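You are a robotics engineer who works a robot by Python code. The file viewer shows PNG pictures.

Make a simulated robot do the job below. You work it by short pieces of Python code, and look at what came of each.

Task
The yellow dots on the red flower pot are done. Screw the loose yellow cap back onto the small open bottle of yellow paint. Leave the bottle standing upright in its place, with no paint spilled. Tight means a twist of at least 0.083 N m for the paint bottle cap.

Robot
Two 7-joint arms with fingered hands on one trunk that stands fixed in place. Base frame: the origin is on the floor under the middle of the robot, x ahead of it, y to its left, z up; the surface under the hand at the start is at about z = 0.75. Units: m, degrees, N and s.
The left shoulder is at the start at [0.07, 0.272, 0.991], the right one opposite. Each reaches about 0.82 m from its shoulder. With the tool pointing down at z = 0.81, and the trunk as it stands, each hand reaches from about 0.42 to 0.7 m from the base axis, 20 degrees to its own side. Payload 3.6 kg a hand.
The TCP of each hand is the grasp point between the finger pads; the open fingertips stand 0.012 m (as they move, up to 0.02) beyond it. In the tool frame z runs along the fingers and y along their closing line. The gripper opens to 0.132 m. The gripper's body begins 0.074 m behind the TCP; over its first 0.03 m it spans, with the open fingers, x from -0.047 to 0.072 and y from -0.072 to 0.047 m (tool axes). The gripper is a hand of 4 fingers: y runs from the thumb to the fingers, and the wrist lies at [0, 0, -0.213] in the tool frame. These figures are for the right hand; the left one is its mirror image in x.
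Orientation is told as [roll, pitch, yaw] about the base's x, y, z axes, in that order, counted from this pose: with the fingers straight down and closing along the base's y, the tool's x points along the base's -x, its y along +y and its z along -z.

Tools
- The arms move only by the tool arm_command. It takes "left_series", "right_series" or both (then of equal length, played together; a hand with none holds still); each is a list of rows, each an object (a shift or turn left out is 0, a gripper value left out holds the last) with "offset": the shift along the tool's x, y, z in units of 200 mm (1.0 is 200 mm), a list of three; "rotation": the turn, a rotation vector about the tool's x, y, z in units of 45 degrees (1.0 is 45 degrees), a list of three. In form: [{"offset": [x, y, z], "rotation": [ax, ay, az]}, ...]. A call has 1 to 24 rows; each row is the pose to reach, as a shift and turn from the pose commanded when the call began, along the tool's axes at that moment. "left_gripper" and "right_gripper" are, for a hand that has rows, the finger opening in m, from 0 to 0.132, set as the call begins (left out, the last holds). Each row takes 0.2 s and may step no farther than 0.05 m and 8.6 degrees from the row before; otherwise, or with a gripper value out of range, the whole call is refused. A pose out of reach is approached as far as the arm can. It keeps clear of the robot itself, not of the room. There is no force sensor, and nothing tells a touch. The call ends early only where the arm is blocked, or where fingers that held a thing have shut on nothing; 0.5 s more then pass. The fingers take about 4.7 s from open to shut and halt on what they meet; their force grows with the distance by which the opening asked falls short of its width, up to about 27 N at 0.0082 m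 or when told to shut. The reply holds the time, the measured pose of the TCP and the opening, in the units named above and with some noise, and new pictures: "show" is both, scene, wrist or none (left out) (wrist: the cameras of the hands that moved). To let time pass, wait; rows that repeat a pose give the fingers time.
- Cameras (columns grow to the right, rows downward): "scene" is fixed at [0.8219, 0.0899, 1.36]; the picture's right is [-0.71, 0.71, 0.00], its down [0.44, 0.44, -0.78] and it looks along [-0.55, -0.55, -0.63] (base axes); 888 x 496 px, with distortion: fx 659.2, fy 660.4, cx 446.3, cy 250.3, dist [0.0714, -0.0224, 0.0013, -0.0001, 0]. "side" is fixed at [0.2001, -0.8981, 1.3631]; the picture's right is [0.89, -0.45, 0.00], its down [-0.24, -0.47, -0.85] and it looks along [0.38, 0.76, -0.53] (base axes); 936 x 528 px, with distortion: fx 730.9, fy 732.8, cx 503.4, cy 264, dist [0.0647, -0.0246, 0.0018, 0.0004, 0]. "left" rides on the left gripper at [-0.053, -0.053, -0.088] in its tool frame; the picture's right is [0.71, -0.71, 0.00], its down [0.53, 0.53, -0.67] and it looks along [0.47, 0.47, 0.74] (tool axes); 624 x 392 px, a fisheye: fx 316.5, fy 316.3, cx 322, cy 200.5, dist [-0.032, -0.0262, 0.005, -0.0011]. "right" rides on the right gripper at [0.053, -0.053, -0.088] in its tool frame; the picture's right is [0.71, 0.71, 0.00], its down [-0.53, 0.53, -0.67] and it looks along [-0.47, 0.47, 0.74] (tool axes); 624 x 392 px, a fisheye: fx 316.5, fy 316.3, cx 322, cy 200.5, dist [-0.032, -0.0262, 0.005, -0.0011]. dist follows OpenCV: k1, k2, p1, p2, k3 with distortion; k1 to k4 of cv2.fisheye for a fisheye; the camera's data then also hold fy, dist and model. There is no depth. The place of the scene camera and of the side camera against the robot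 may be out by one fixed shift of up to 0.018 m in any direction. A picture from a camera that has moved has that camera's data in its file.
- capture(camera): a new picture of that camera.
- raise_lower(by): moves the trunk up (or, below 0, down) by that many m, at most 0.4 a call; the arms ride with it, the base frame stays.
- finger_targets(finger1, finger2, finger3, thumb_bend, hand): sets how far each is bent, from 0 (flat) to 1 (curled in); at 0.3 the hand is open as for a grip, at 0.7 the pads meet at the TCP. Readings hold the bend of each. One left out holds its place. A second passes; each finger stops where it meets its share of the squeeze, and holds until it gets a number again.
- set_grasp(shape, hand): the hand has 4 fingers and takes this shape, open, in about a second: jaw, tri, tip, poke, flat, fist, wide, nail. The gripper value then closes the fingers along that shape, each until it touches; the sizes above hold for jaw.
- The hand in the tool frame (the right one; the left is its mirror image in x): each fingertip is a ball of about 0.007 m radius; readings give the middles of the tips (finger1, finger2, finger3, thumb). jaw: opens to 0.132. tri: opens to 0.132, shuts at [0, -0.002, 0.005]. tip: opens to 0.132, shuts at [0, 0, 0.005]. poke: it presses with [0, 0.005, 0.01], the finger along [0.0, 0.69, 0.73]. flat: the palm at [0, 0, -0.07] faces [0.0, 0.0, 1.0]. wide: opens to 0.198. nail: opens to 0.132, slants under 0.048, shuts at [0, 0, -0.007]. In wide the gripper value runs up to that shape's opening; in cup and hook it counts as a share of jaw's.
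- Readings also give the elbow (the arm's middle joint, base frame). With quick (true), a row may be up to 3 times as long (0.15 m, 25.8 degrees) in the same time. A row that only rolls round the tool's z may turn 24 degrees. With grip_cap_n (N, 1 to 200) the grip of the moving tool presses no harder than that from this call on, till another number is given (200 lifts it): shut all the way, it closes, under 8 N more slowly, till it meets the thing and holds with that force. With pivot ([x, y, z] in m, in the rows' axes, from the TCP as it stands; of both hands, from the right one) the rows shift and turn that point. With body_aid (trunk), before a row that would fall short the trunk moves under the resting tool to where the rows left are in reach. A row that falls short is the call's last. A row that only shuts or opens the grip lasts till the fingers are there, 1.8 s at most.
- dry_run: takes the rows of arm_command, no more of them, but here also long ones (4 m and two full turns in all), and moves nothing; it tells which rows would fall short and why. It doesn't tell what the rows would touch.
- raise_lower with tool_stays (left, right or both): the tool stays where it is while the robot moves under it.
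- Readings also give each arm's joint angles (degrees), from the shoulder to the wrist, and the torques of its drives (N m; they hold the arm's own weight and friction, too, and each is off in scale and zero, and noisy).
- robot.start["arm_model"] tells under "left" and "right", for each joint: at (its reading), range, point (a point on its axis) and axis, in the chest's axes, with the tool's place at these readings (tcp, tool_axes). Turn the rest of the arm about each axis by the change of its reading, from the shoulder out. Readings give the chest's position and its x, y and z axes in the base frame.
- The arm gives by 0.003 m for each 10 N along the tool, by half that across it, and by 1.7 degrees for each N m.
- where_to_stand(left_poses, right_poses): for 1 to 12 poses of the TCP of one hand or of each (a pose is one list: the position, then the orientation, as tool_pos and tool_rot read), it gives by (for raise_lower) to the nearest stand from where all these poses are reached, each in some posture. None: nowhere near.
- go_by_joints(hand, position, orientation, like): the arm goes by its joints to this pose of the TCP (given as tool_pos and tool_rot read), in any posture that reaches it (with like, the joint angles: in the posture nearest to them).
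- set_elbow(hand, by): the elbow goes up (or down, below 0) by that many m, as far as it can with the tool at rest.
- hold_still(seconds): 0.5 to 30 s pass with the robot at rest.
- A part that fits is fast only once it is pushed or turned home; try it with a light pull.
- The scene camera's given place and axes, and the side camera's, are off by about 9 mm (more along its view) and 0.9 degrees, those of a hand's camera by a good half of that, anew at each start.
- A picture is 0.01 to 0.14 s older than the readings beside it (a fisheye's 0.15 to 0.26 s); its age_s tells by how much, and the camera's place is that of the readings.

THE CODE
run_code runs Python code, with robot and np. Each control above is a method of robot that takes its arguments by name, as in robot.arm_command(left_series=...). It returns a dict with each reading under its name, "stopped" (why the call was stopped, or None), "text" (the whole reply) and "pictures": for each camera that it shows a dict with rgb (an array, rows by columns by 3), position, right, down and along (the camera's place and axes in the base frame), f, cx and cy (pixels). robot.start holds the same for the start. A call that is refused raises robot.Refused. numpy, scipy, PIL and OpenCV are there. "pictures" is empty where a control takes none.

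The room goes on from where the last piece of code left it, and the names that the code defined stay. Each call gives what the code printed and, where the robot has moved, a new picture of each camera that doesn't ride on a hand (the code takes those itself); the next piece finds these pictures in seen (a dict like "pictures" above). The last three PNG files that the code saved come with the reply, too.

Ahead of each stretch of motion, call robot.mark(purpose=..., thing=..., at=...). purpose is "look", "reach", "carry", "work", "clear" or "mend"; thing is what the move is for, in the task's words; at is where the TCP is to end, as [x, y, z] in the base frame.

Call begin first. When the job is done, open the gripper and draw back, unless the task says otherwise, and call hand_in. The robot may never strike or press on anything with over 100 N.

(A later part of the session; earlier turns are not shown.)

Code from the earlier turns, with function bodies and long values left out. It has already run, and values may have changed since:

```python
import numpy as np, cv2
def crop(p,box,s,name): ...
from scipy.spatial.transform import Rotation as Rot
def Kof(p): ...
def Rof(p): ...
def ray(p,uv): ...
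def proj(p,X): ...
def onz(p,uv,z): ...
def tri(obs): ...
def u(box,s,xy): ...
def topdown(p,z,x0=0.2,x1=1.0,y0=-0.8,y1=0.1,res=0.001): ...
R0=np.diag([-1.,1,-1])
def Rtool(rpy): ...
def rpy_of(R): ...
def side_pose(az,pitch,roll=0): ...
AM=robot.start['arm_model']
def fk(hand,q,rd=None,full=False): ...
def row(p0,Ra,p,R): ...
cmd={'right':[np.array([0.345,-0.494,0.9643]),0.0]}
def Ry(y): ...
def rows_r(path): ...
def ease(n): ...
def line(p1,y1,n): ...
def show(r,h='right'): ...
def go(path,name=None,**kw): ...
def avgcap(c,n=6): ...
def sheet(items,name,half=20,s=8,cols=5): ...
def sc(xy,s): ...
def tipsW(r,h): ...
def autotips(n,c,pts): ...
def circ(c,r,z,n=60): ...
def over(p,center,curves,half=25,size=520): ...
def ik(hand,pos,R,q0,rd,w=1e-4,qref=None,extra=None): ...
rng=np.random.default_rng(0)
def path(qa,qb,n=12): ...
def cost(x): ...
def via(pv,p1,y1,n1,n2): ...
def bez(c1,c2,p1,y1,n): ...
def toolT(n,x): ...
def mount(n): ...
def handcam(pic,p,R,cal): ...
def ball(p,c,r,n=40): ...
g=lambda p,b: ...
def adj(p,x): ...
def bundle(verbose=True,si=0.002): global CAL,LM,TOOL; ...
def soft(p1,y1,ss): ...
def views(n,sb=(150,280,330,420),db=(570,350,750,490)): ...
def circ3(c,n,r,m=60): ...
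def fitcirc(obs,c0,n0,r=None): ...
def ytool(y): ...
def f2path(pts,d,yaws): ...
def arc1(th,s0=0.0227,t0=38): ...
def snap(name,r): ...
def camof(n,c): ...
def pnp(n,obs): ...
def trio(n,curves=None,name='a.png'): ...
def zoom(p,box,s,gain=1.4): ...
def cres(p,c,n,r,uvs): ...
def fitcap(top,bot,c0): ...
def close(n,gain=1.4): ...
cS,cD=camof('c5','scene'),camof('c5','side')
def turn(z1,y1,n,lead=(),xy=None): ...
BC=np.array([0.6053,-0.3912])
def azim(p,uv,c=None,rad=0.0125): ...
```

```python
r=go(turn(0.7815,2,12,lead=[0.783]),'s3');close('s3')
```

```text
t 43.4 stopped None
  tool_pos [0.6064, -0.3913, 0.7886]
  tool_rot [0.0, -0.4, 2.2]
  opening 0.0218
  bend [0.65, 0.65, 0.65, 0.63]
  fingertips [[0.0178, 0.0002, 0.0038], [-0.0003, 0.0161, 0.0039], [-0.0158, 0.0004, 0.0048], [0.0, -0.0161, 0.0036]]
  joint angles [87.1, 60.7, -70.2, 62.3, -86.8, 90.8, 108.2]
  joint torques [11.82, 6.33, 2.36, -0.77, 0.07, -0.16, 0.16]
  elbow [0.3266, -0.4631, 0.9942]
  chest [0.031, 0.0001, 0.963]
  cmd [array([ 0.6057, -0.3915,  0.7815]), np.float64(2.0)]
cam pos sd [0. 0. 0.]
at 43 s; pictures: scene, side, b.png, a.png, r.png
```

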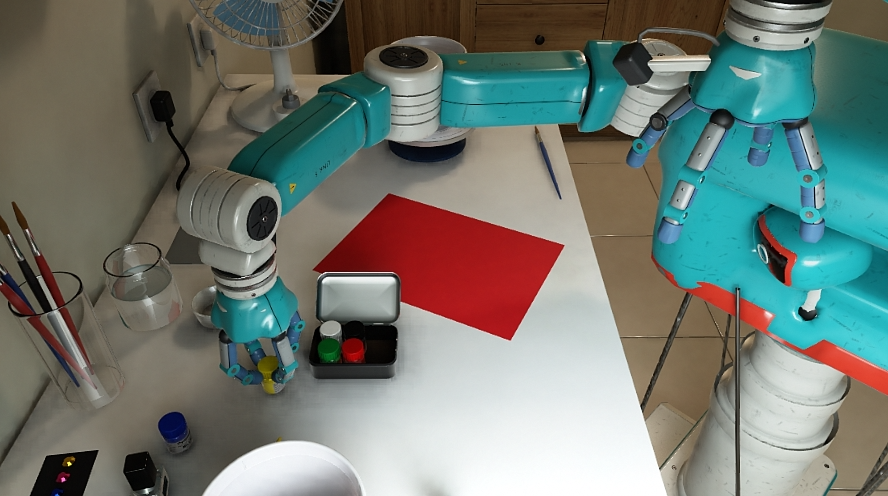

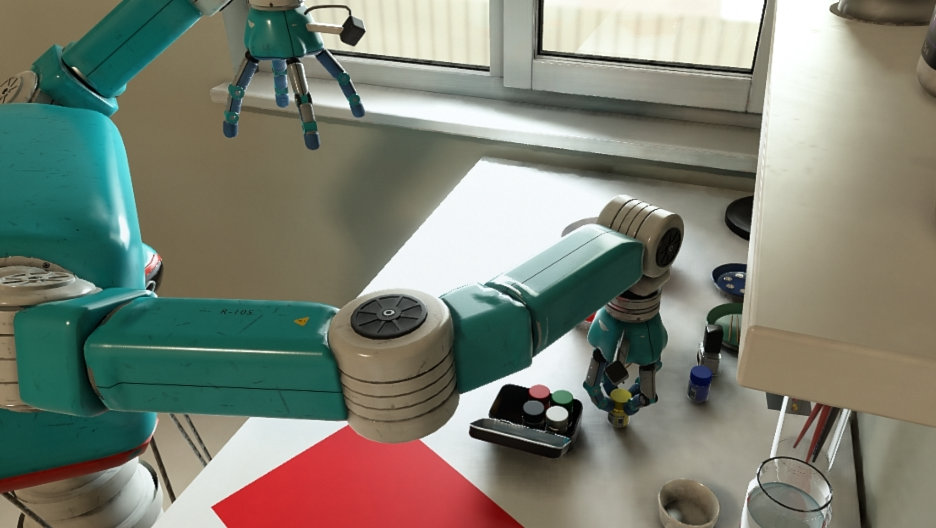

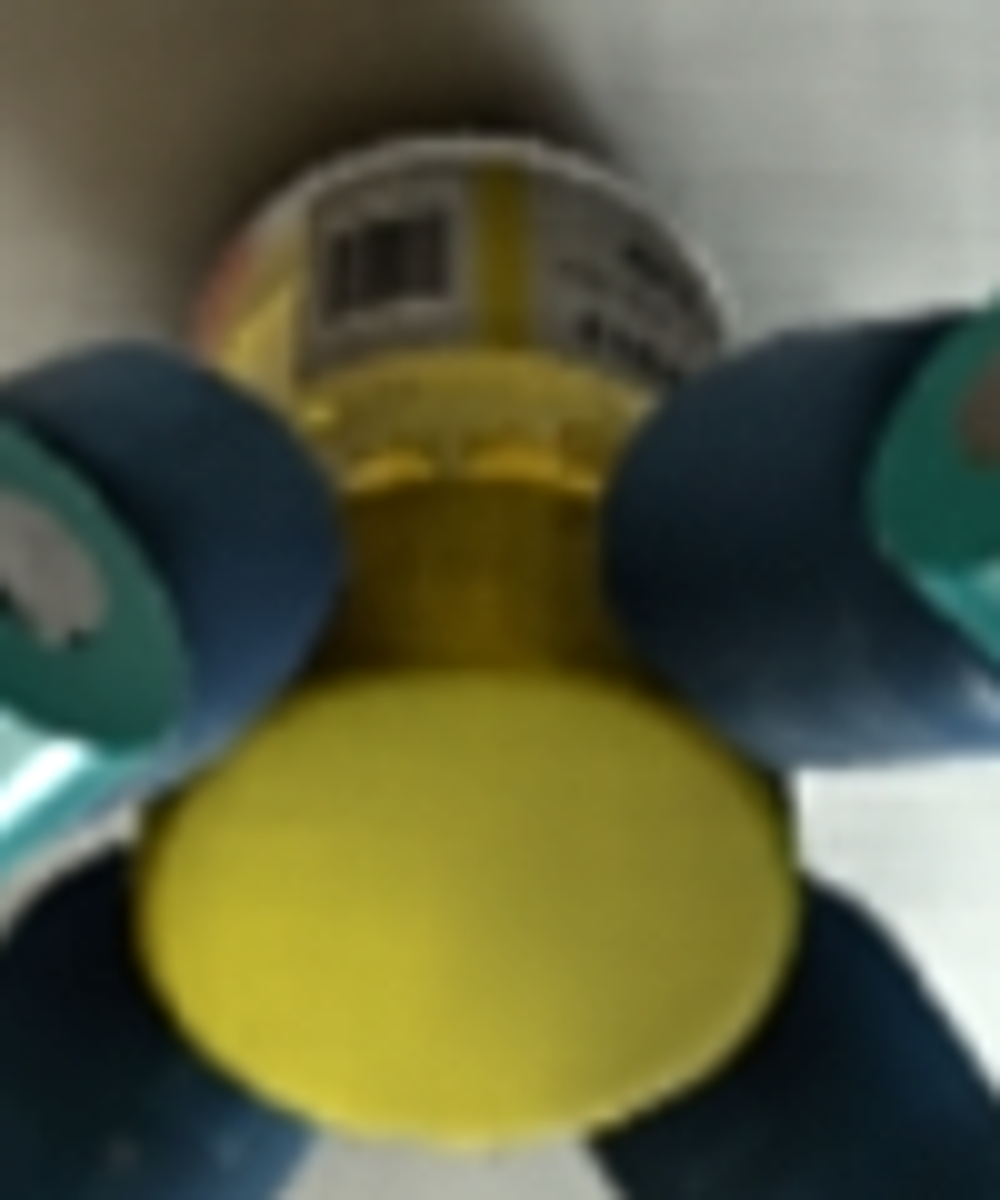

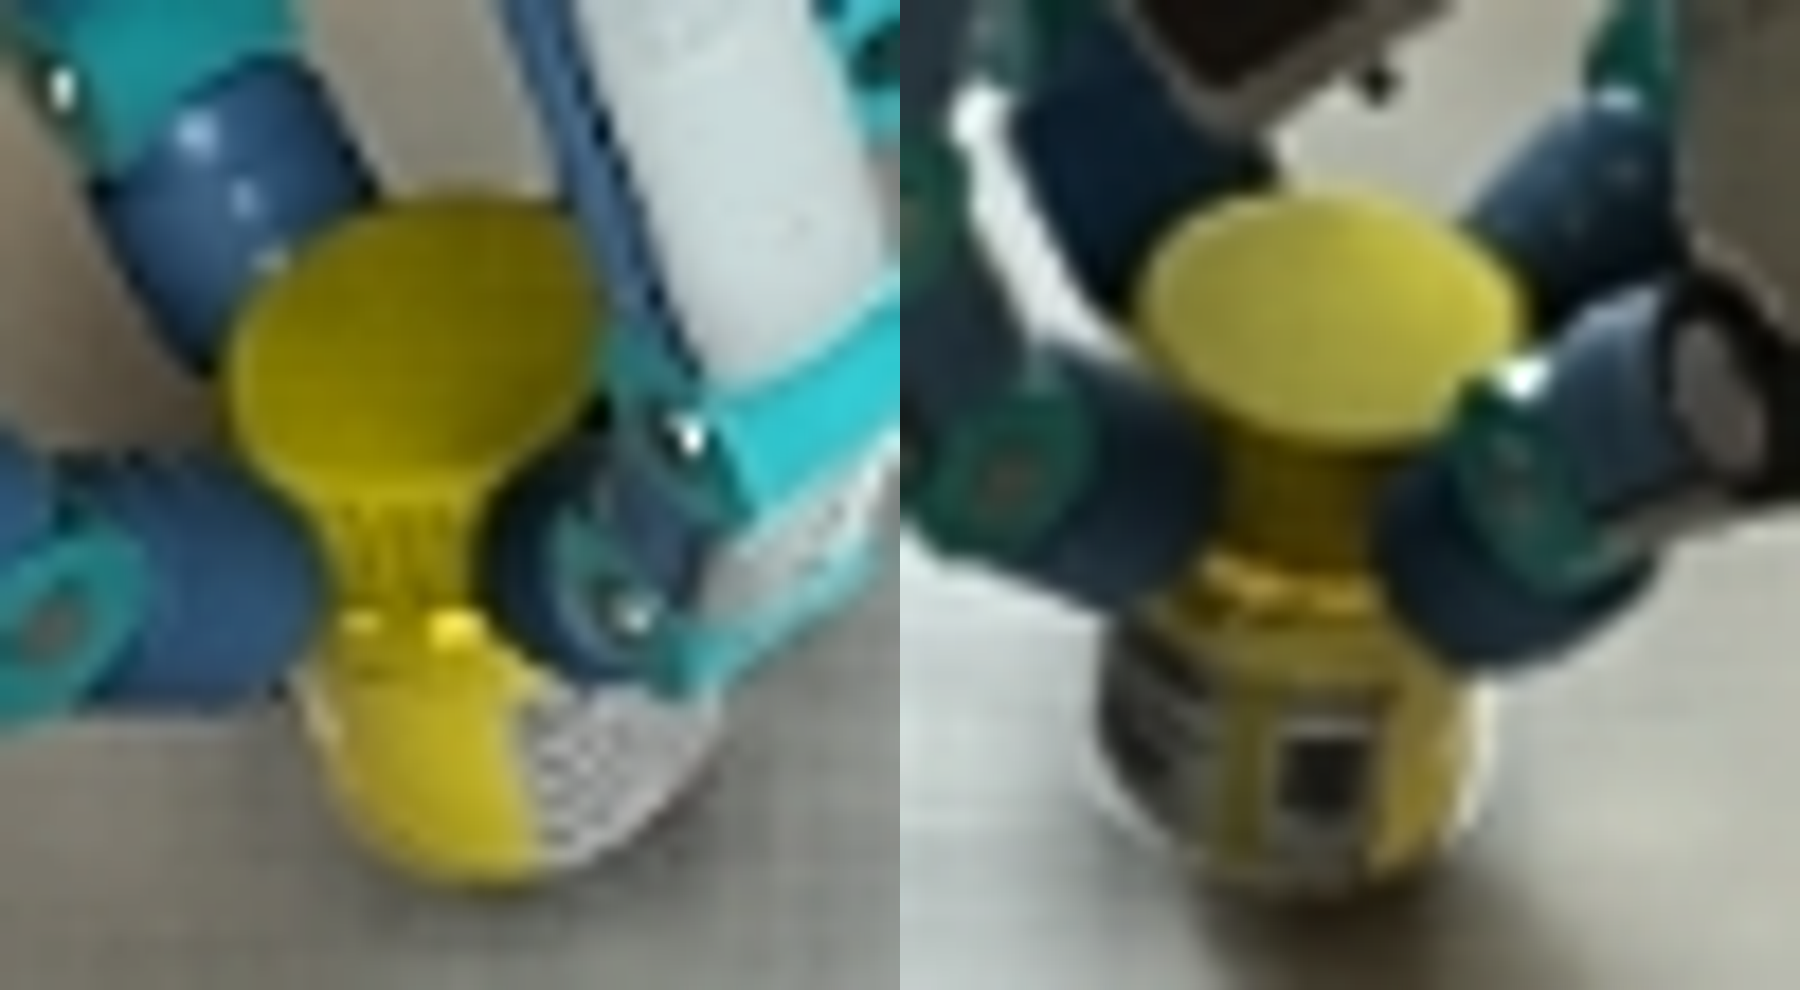

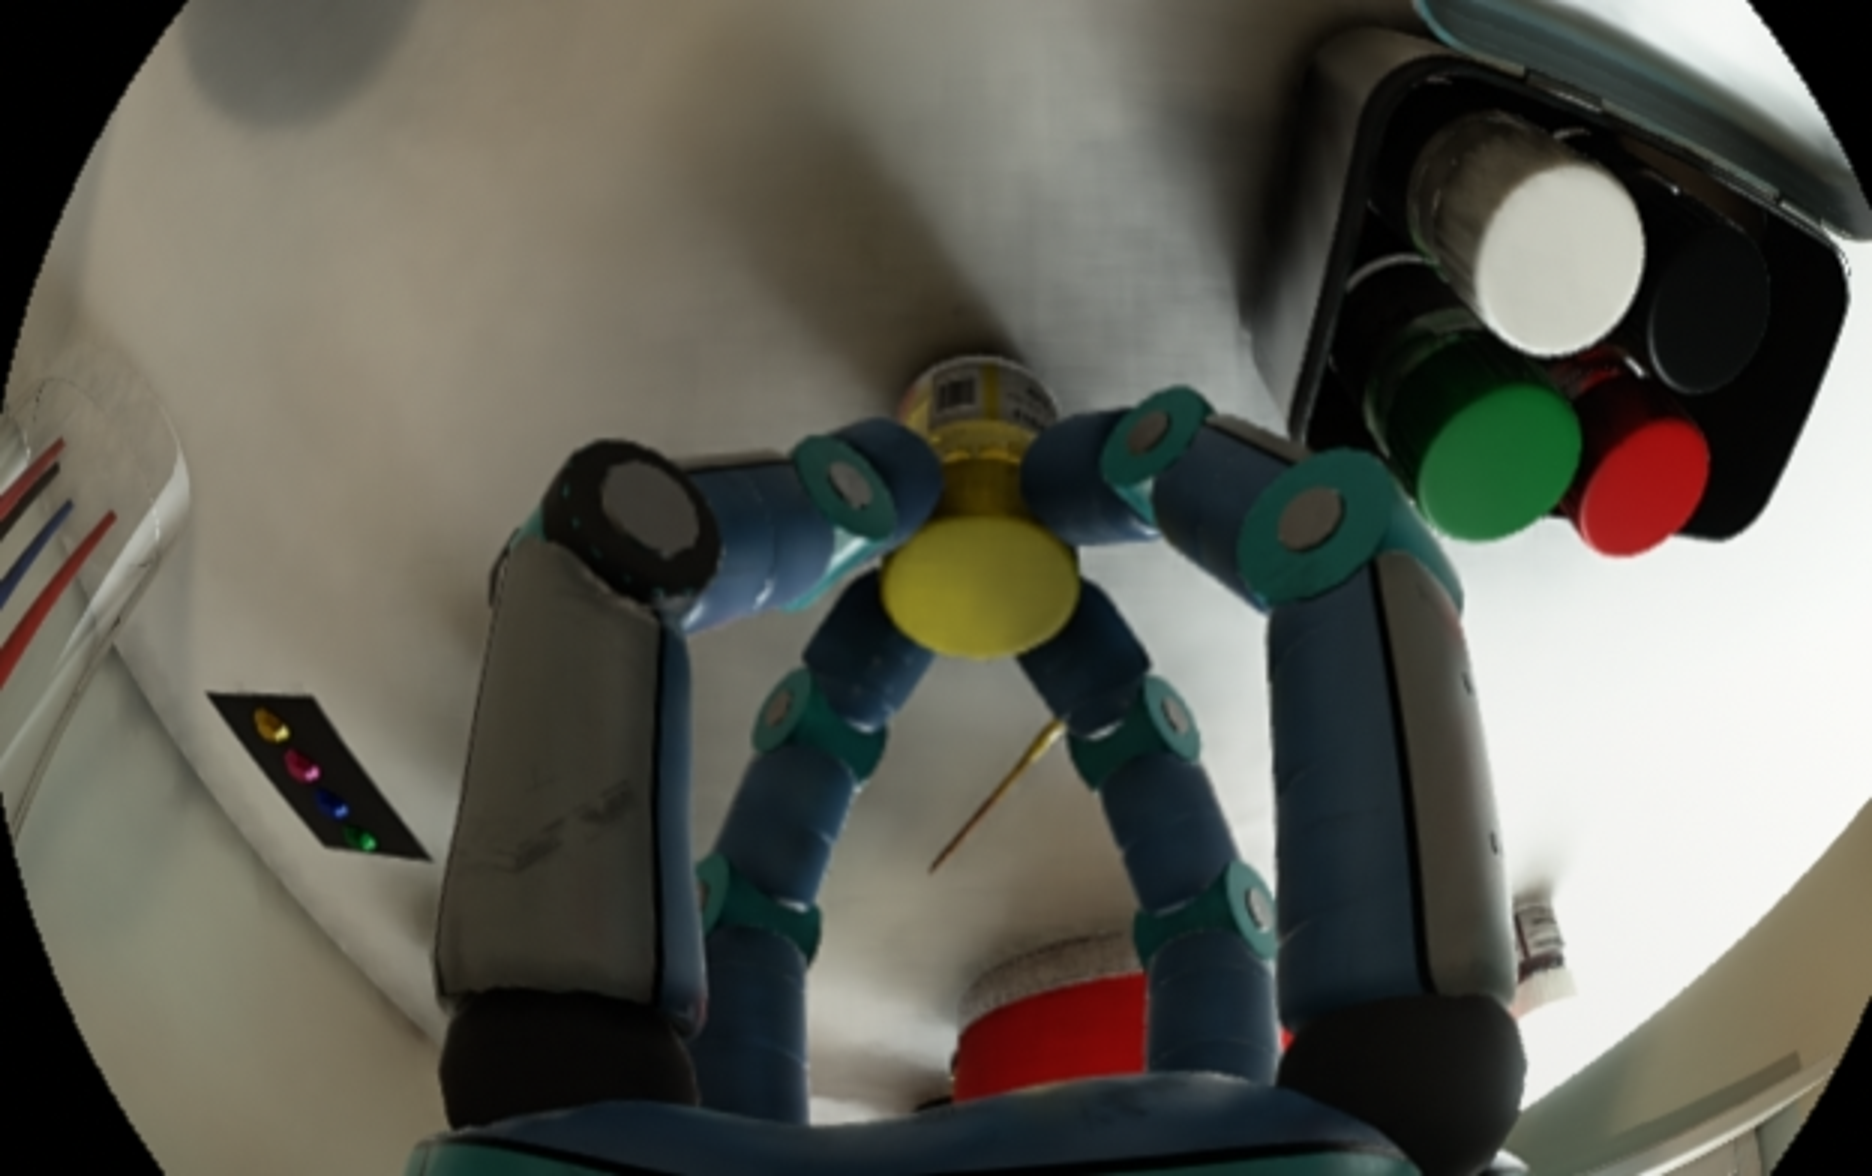

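```python
def captop(a,b): 
    X,e=tri([(cS,u((245,345),18,a)),(cD,u((597,378),18,(b[0]-900,b[1])))]);return X
print('s0',captop((410,320),(1345,288)),'s1',captop((405,327),(1350,305)),'s2',captop((412,330),(1340,309)),'s3',captop((420,338),(1332,318)))
pa=turn(0.7800,-54,8,lead=[0.7808])
t=robot.dry_run(right_series=rows_r(pa))['text'];print(t);assert t.startswith('every')
r=go(pa,'s4');close('s4')
```

```text
s0 [ 0.6059 -0.3914  0.7914] s1 [ 0.606  -0.392   0.7904] s2 [ 0.6056 -0.3918  0.79  ] s3 [ 0.6053 -0.3915  0.7892]
every row is in reach
right fingertips at the last pose, as now bent (base frame): [[0.596, -0.378, 0.776], [0.619, -0.382, 0.776], [0.615, -0.404, 0.775], [0.593, -0.401, 0.776]]
t 45.7 stopped None
  tool_pos [0.6046, -0.3915, 0.7873]
  tool_rot [0.4, -0.3, -54.0]
  opening 0.0218
  bend [0.65, 0.65, 0.65, 0.64]
  fingertips [[0.0178, 0.0002, 0.0038], [-0.0003, 0.0161, 0.0039], [-0.0158, 0.0004, 0.0048], [0.0, -0.0161, 0.0036]]
  joint angles [87.1, 60.9, -70.5, 62.6, -86.6, 90.5, 164.3]
  joint torques [10.62, 5.25, 2.01, -0.9, 0.17, -0.21, 0.16]
  elbow [0.3261, -0.4668, 0.9924]
  chest [0.0309, 0.0002, 0.963]
  cmd [array([ 0.6057, -0.3915,  0.78  ]), np.float64(-54.0)]
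cam pos sd [0. 0. 0.]
at 46 s; pictures: scene, side, b.png, a.png, r.png
```

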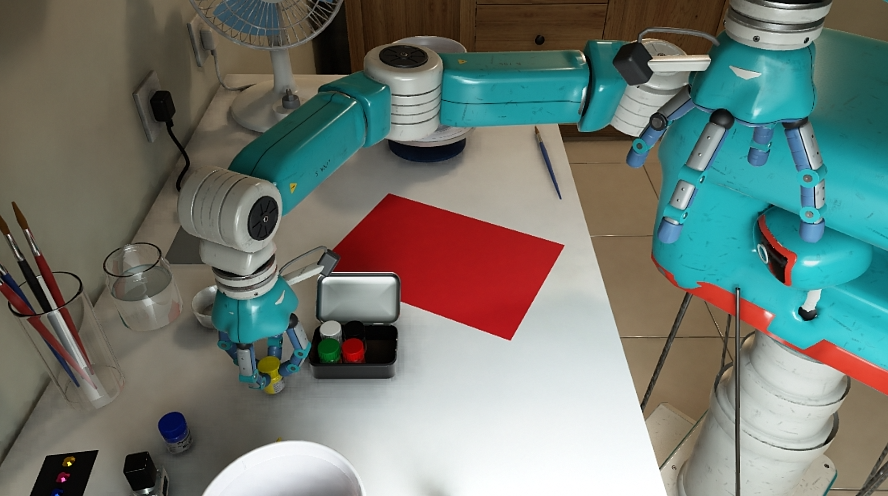

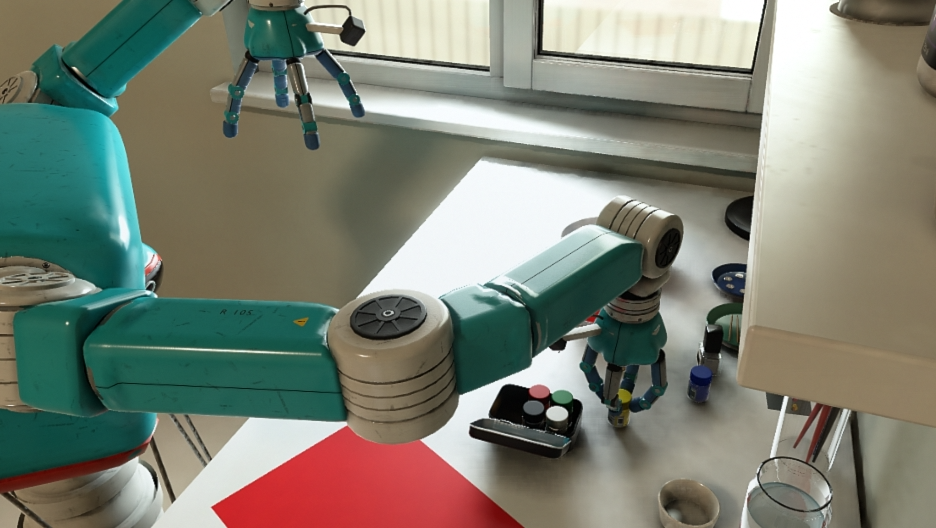

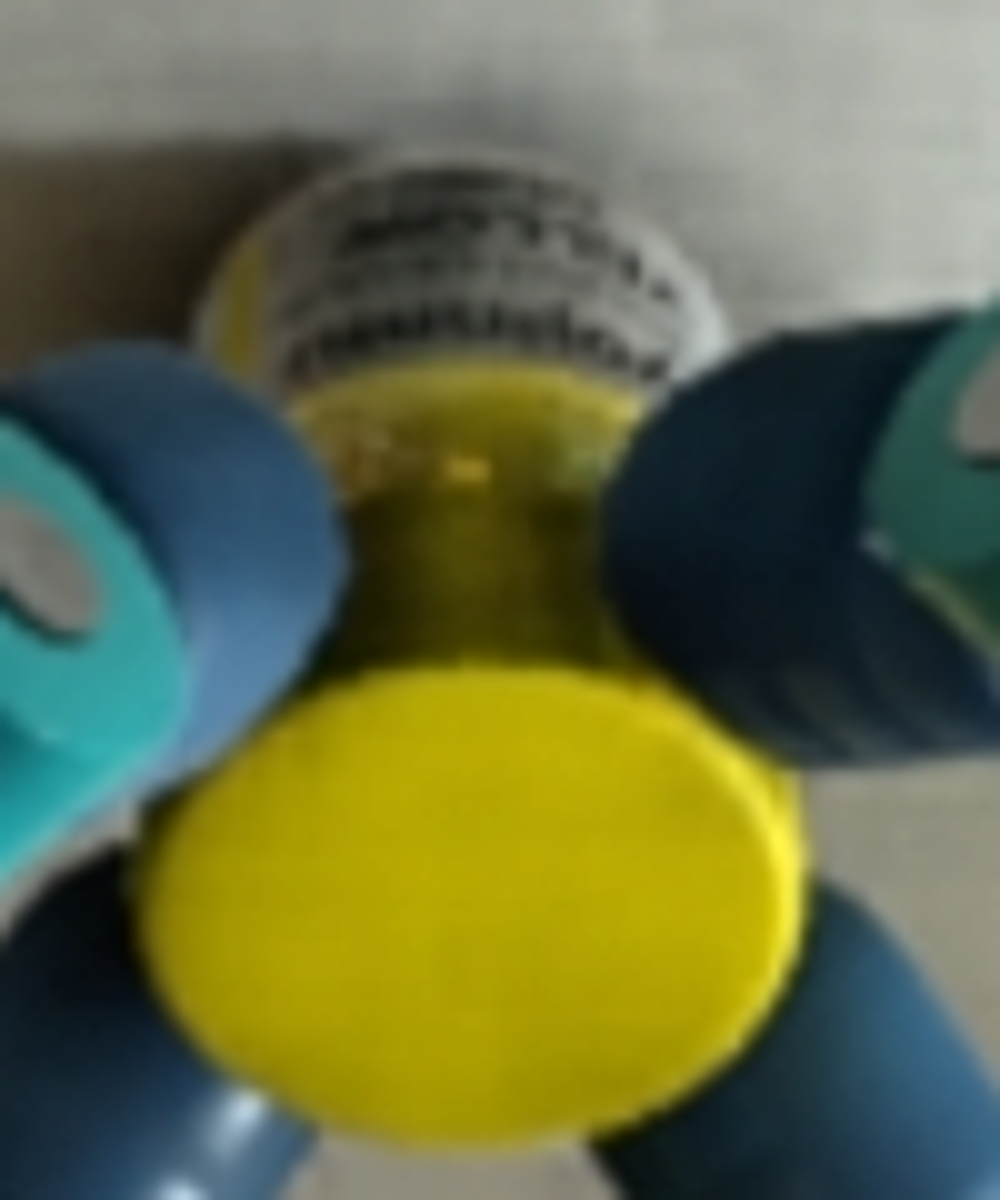

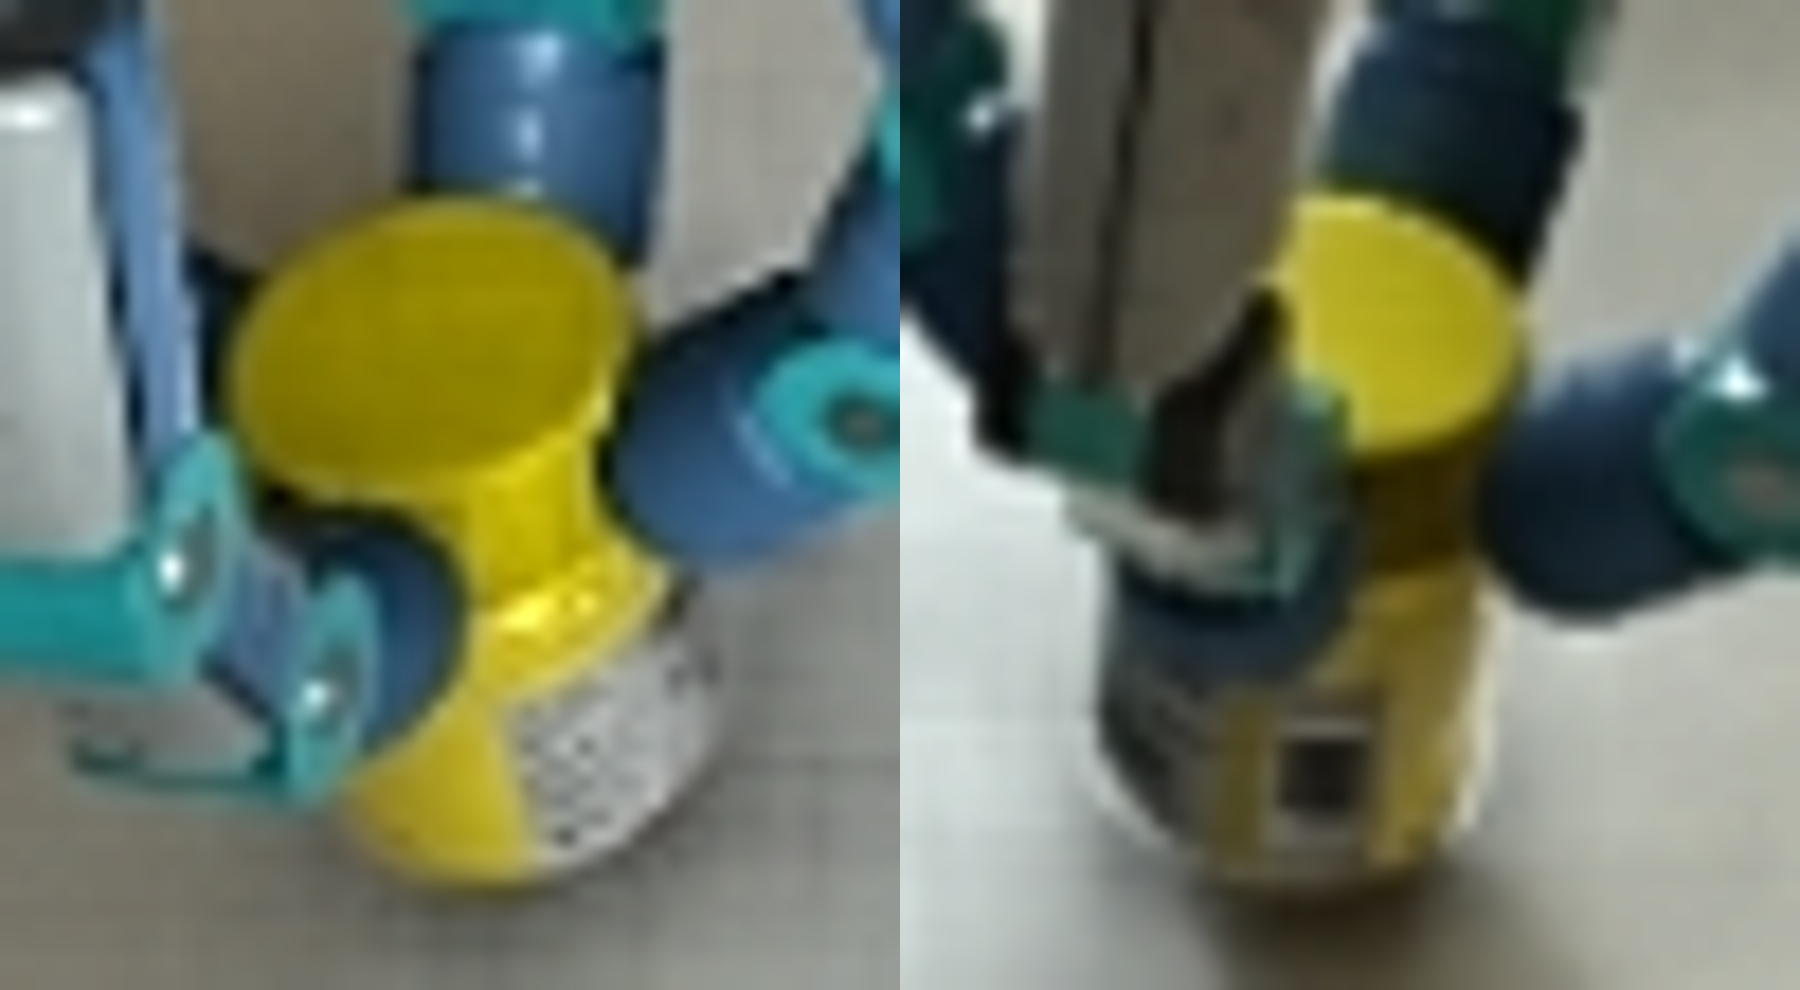

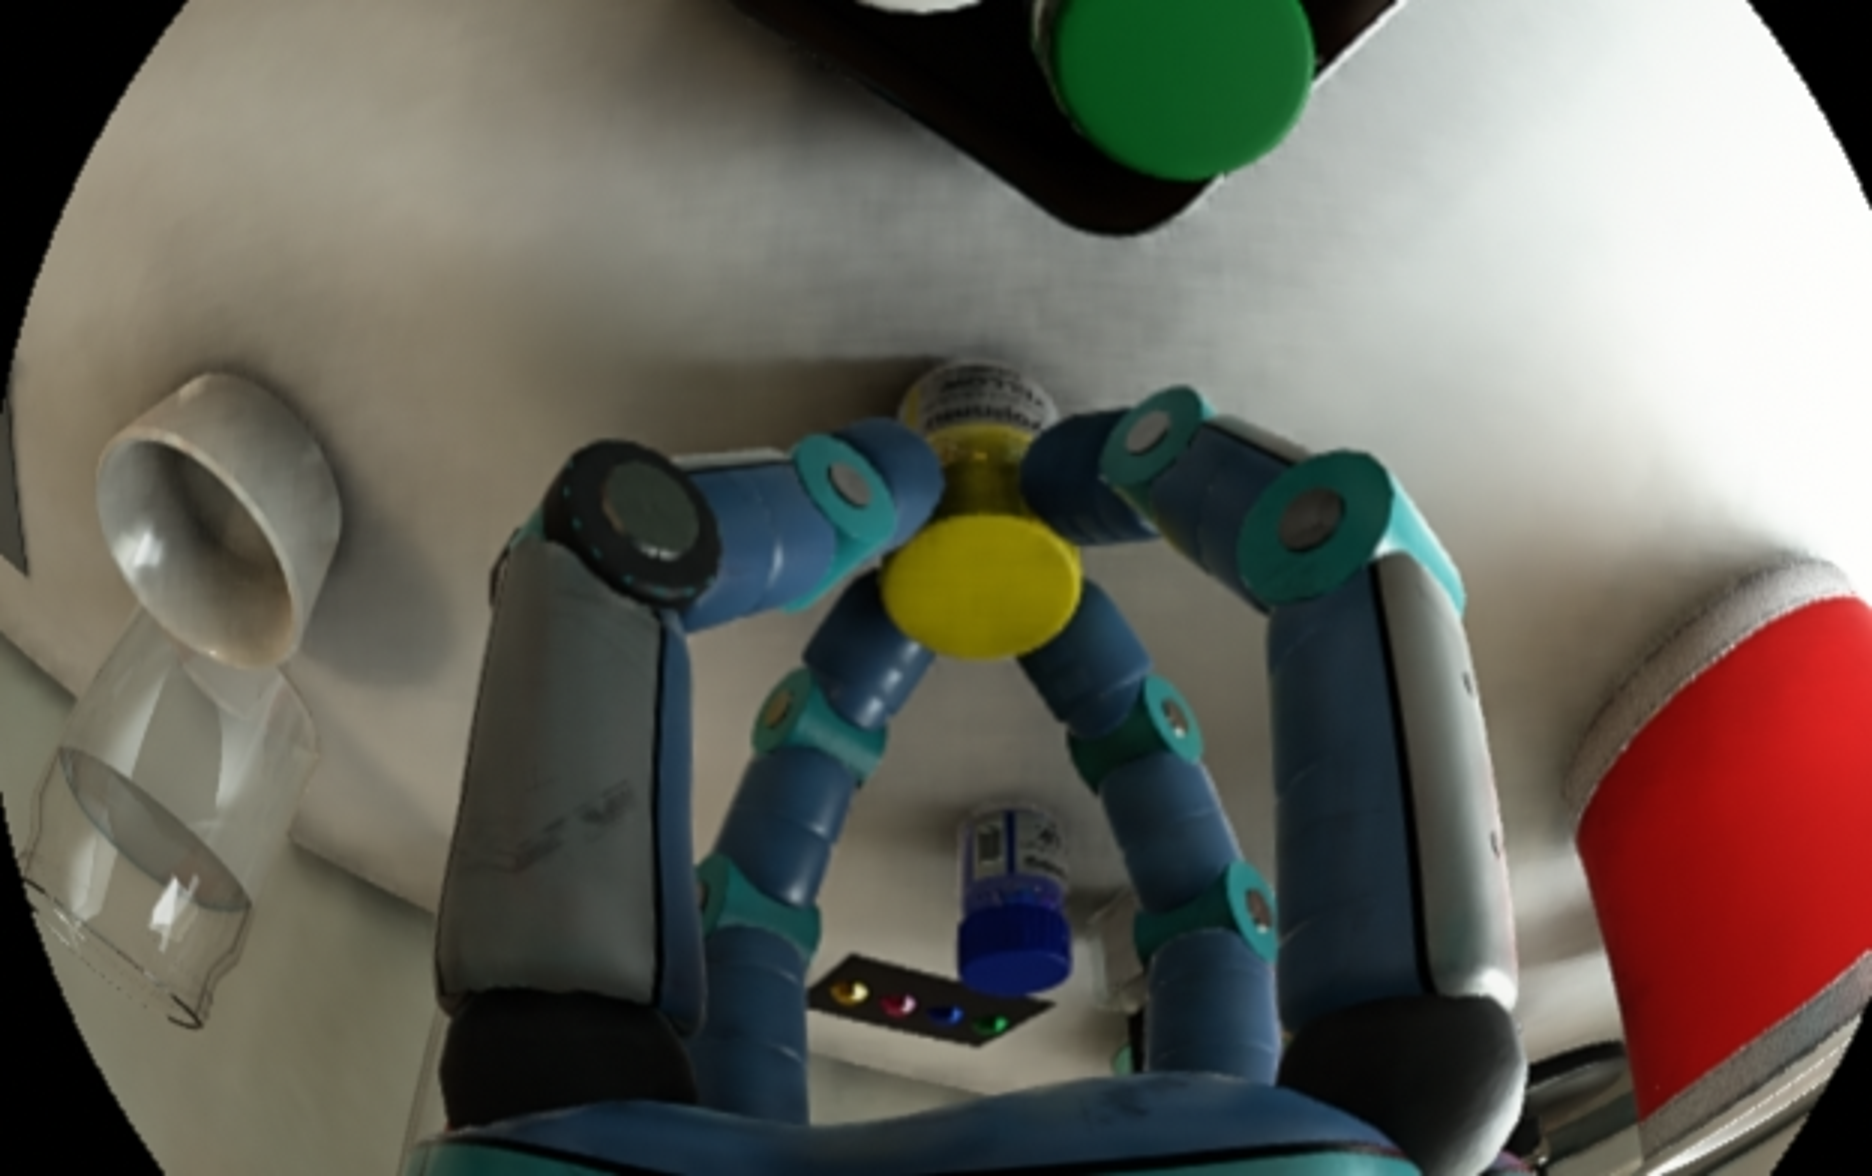

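```python
rd=r;qL=np.array(rd['left_joint angles']);qR=np.array(rd['right_joint angles'])
pL0=np.array([0.3485,-0.0623,1.0548]);RL0=Rtool([0,0,0])
def Rup(yaw): return Rot.from_euler('z',yaw,degrees=True).as_matrix()@Rot.from_euler('x',180,degrees=True).as_matrix()@R0
loL,hiL=np.array(AM['left']['range']).T
for H in [[0.43,-0.10,1.075],[0.45,-0.12,1.075],[0.42,-0.14,1.075]]:
    H=np.array(H)
    q,e=ik('right',H,Ry(140),[130,60,-80,60,-60,100,-10],rd);print(H,'R',q.round(0),round(e,4),fk('right',q,rd,True)[2][3])
    out=[]
    for i in range(14):
        q,e=ik('left',H-[0,0,0.034],Rup(0),rng.uniform(loL,hiL)*0.5+0.5*np.array([70,10,-40,60,0,-60,0]),rd)
        if e<1e-2: out.append(q)
    for q in sorted(out,key=lambda q:q[0]): print('   L',q.round(0),fk('left',q,rd,True)[2][3])
```

```text
[ 0.43  -0.1    1.075] R [136.  48. -83.  80. -50. 104.  15.] 0.0 [ 0.2939 -0.3396  1.1994]
   L [  55.  -22.  -25.   62.    7.   73. -140.] [0.2465 0.1161 0.7694]
   L [  55.  -22.  -25.   62.    7.   73. -140.] [0.2466 0.1161 0.7694]
   L [  55.  -22.  -26.   62.    7.   73. -140.] [0.2467 0.1162 0.7695]
   L [  55.  -22.  -26.   62.    8.   73. -141.] [0.247  0.1165 0.7695]
   L [  63.  -11.  -44.   63.   33.   77. -154.] [0.2912 0.1511 0.7894]
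   L [  72.   -4.  -59.   63. -127.  -86.   17.] [0.3251 0.1698 0.8247]
   L [  75.   -3.  -64.   63. -122.  -88.   15.] [0.3324 0.1725 0.8359]
   L [  77.   -2.  -66.   64. -119.  -90.   14.] [0.3369 0.1737 0.8438]
   L [  78.   -1.  -68.   64. -116.  -92.   13.] [0.3403 0.1744 0.8503]
   L [  85.    1.  -79.   64. -105.  -99.   10.] [0.3529 0.1737 0.8828]
   L [  88.    2.  -83.   64. -100. -103.    9.] [0.3562 0.1716 0.8961]
   L [  97.    2.  -95.   64.  -87. -112.    9.] [0.3603 0.1605 0.9334]
   L [  98.    1.  -98.   64.  -84. -114.    9.] [0.3601 0.1574 0.9408]
[ 0.45  -0.12   1.075] R [135.  49. -84.  77. -52. 106.  11.] 0.0 [ 0.2973 -0.3469  1.1931]
   L [  64.  -22.  -26.   49.   14.   79. -143.] [0.2692 0.1047 0.8032]
   L [  64.  -22.  -26.   49.   14.   79. -143.] [0.2692 0.1047 0.8032]
   L [  64.  -22.  -26.   49.   14.   79. -143.] [0.2693 0.1047 0.8032]
   L [  64.  -22.  -26.   49.   14.   79. -143.] [0.2695 0.105  0.8033]
   L [  66.  -20.  -30.   49.   19.   80. -145.] [0.2762 0.1104 0.8058]
   L [  84.   -6.  -72.   50. -110.  -97.   18.] [0.3353 0.1421 0.8727]
   L [  86.   -5.  -76.   50. -105.  -99.   17.] [0.3388 0.1417 0.8825]
   L [  88.   -5.  -80.   50. -101. -101.   17.] [0.3412 0.1408 0.8909]
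   L [  89.   -5.  -82.   50.  -99. -103.   17.] [0.3424 0.1401 0.896 ]
   L [  91.   -4.  -85.   50.  -95. -105.   16.] [0.3439 0.1385 0.9038]
   L [  91.   -4.  -86.   50.  -94. -105.   16.] [0.344  0.1383 0.9045]
   L [  98.   -5.  -98.   50.  -80. -112.   17.] [0.3453 0.1292 0.9319]
   L [  99.   -5.  -98.   50.  -79. -113.   17.] [0.3451 0.1283 0.9339]
[ 0.42  -0.14   1.075] R [136.  55. -83.  86. -50. 105.  14.] 0.0 [ 0.2814 -0.3773  1.197 ]
   L [  64.  -22.  -34.   52.   20.   79. -149.] [0.2649 0.1028 0.8001]
   L [  64.  -22.  -34.   52.   20.   79. -149.] [0.265  0.1028 0.8001]
   L [  64.  -22.  -34.   52.   20.   79. -149.] [0.265  0.1028 0.8001]
   L [  64.  -22.  -34.   52.   20.   79. -149.] [0.265  0.1028 0.8001]
   L [  64.  -22.  -34.   52.   20.   79. -149.] [0.265  0.1028 0.8001]
   L [  78.  -10.  -63.   53. -122.  -91.   16.] [0.317  0.1299 0.8473]
   L [  83.   -8.  -72.   53. -112.  -96.   13.] [0.3274 0.1315 0.8673]
   L [  87.   -7.  -79.   53. -104. -100.   12.] [0.3338 0.1304 0.8855]
   L [  89.   -7.  -81.   53. -101. -102.   12.] [0.3353 0.1295 0.8914]
   L [ 101.   -7. -100.   53.  -78. -114.   12.] [0.338  0.1142 0.9398]
   L [ 101.   -7. -100.   53.  -78. -114.   12.] [0.338  0.1142 0.9398]
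   L [ 101.   -7. -100.   53.  -78. -114.   12.] [0.338  0.1142 0.9398]
   L [ 101.   -7. -100.   53.  -78. -114.   12.] [0.338  0.1142 0.9398]
at 46 s; pictures: none, as the robot has not moved
```

```python
H=np.array([0.43,-0.105,1.088])
robot.mark(purpose='carry',thing='bottle of yellow paint, by its cap, to the left hand',at=H.tolist())
r=go([(np.array([0.6057,-0.3915,z]),-54) for z in [0.784,0.788,0.792,0.7955,0.797]],'l1')
views('l1',sb=(180,280,360,420),db=(530,320,710,460))
```

```text
t 47.2 stopped None
  tool_pos [0.6064, -0.3913, 0.7974]
  tool_rot [0.3, -0.2, -54.0]
  opening 0.0218
  bend [0.65, 0.65, 0.65, 0.64]
  fingertips [[0.0178, 0.0002, 0.0038], [-0.0003, 0.0161, 0.0039], [-0.0158, 0.0004, 0.0048], [0.0, -0.0161, 0.0036]]
  joint angles [88.1, 61.1, -70.4, 62.3, -86.3, 91.8, 164.2]
  joint torques [17.43, 8.59, 4.43, -0.97, 0.02, -0.08, 0.15]
  elbow [0.3249, -0.4642, 0.997]
  chest [0.0316, -0.0003, 0.9623]
  cmd [array([ 0.6057, -0.3915,  0.797 ]), -54]
at 47 s; pictures: scene, side, r.png, a.png
```

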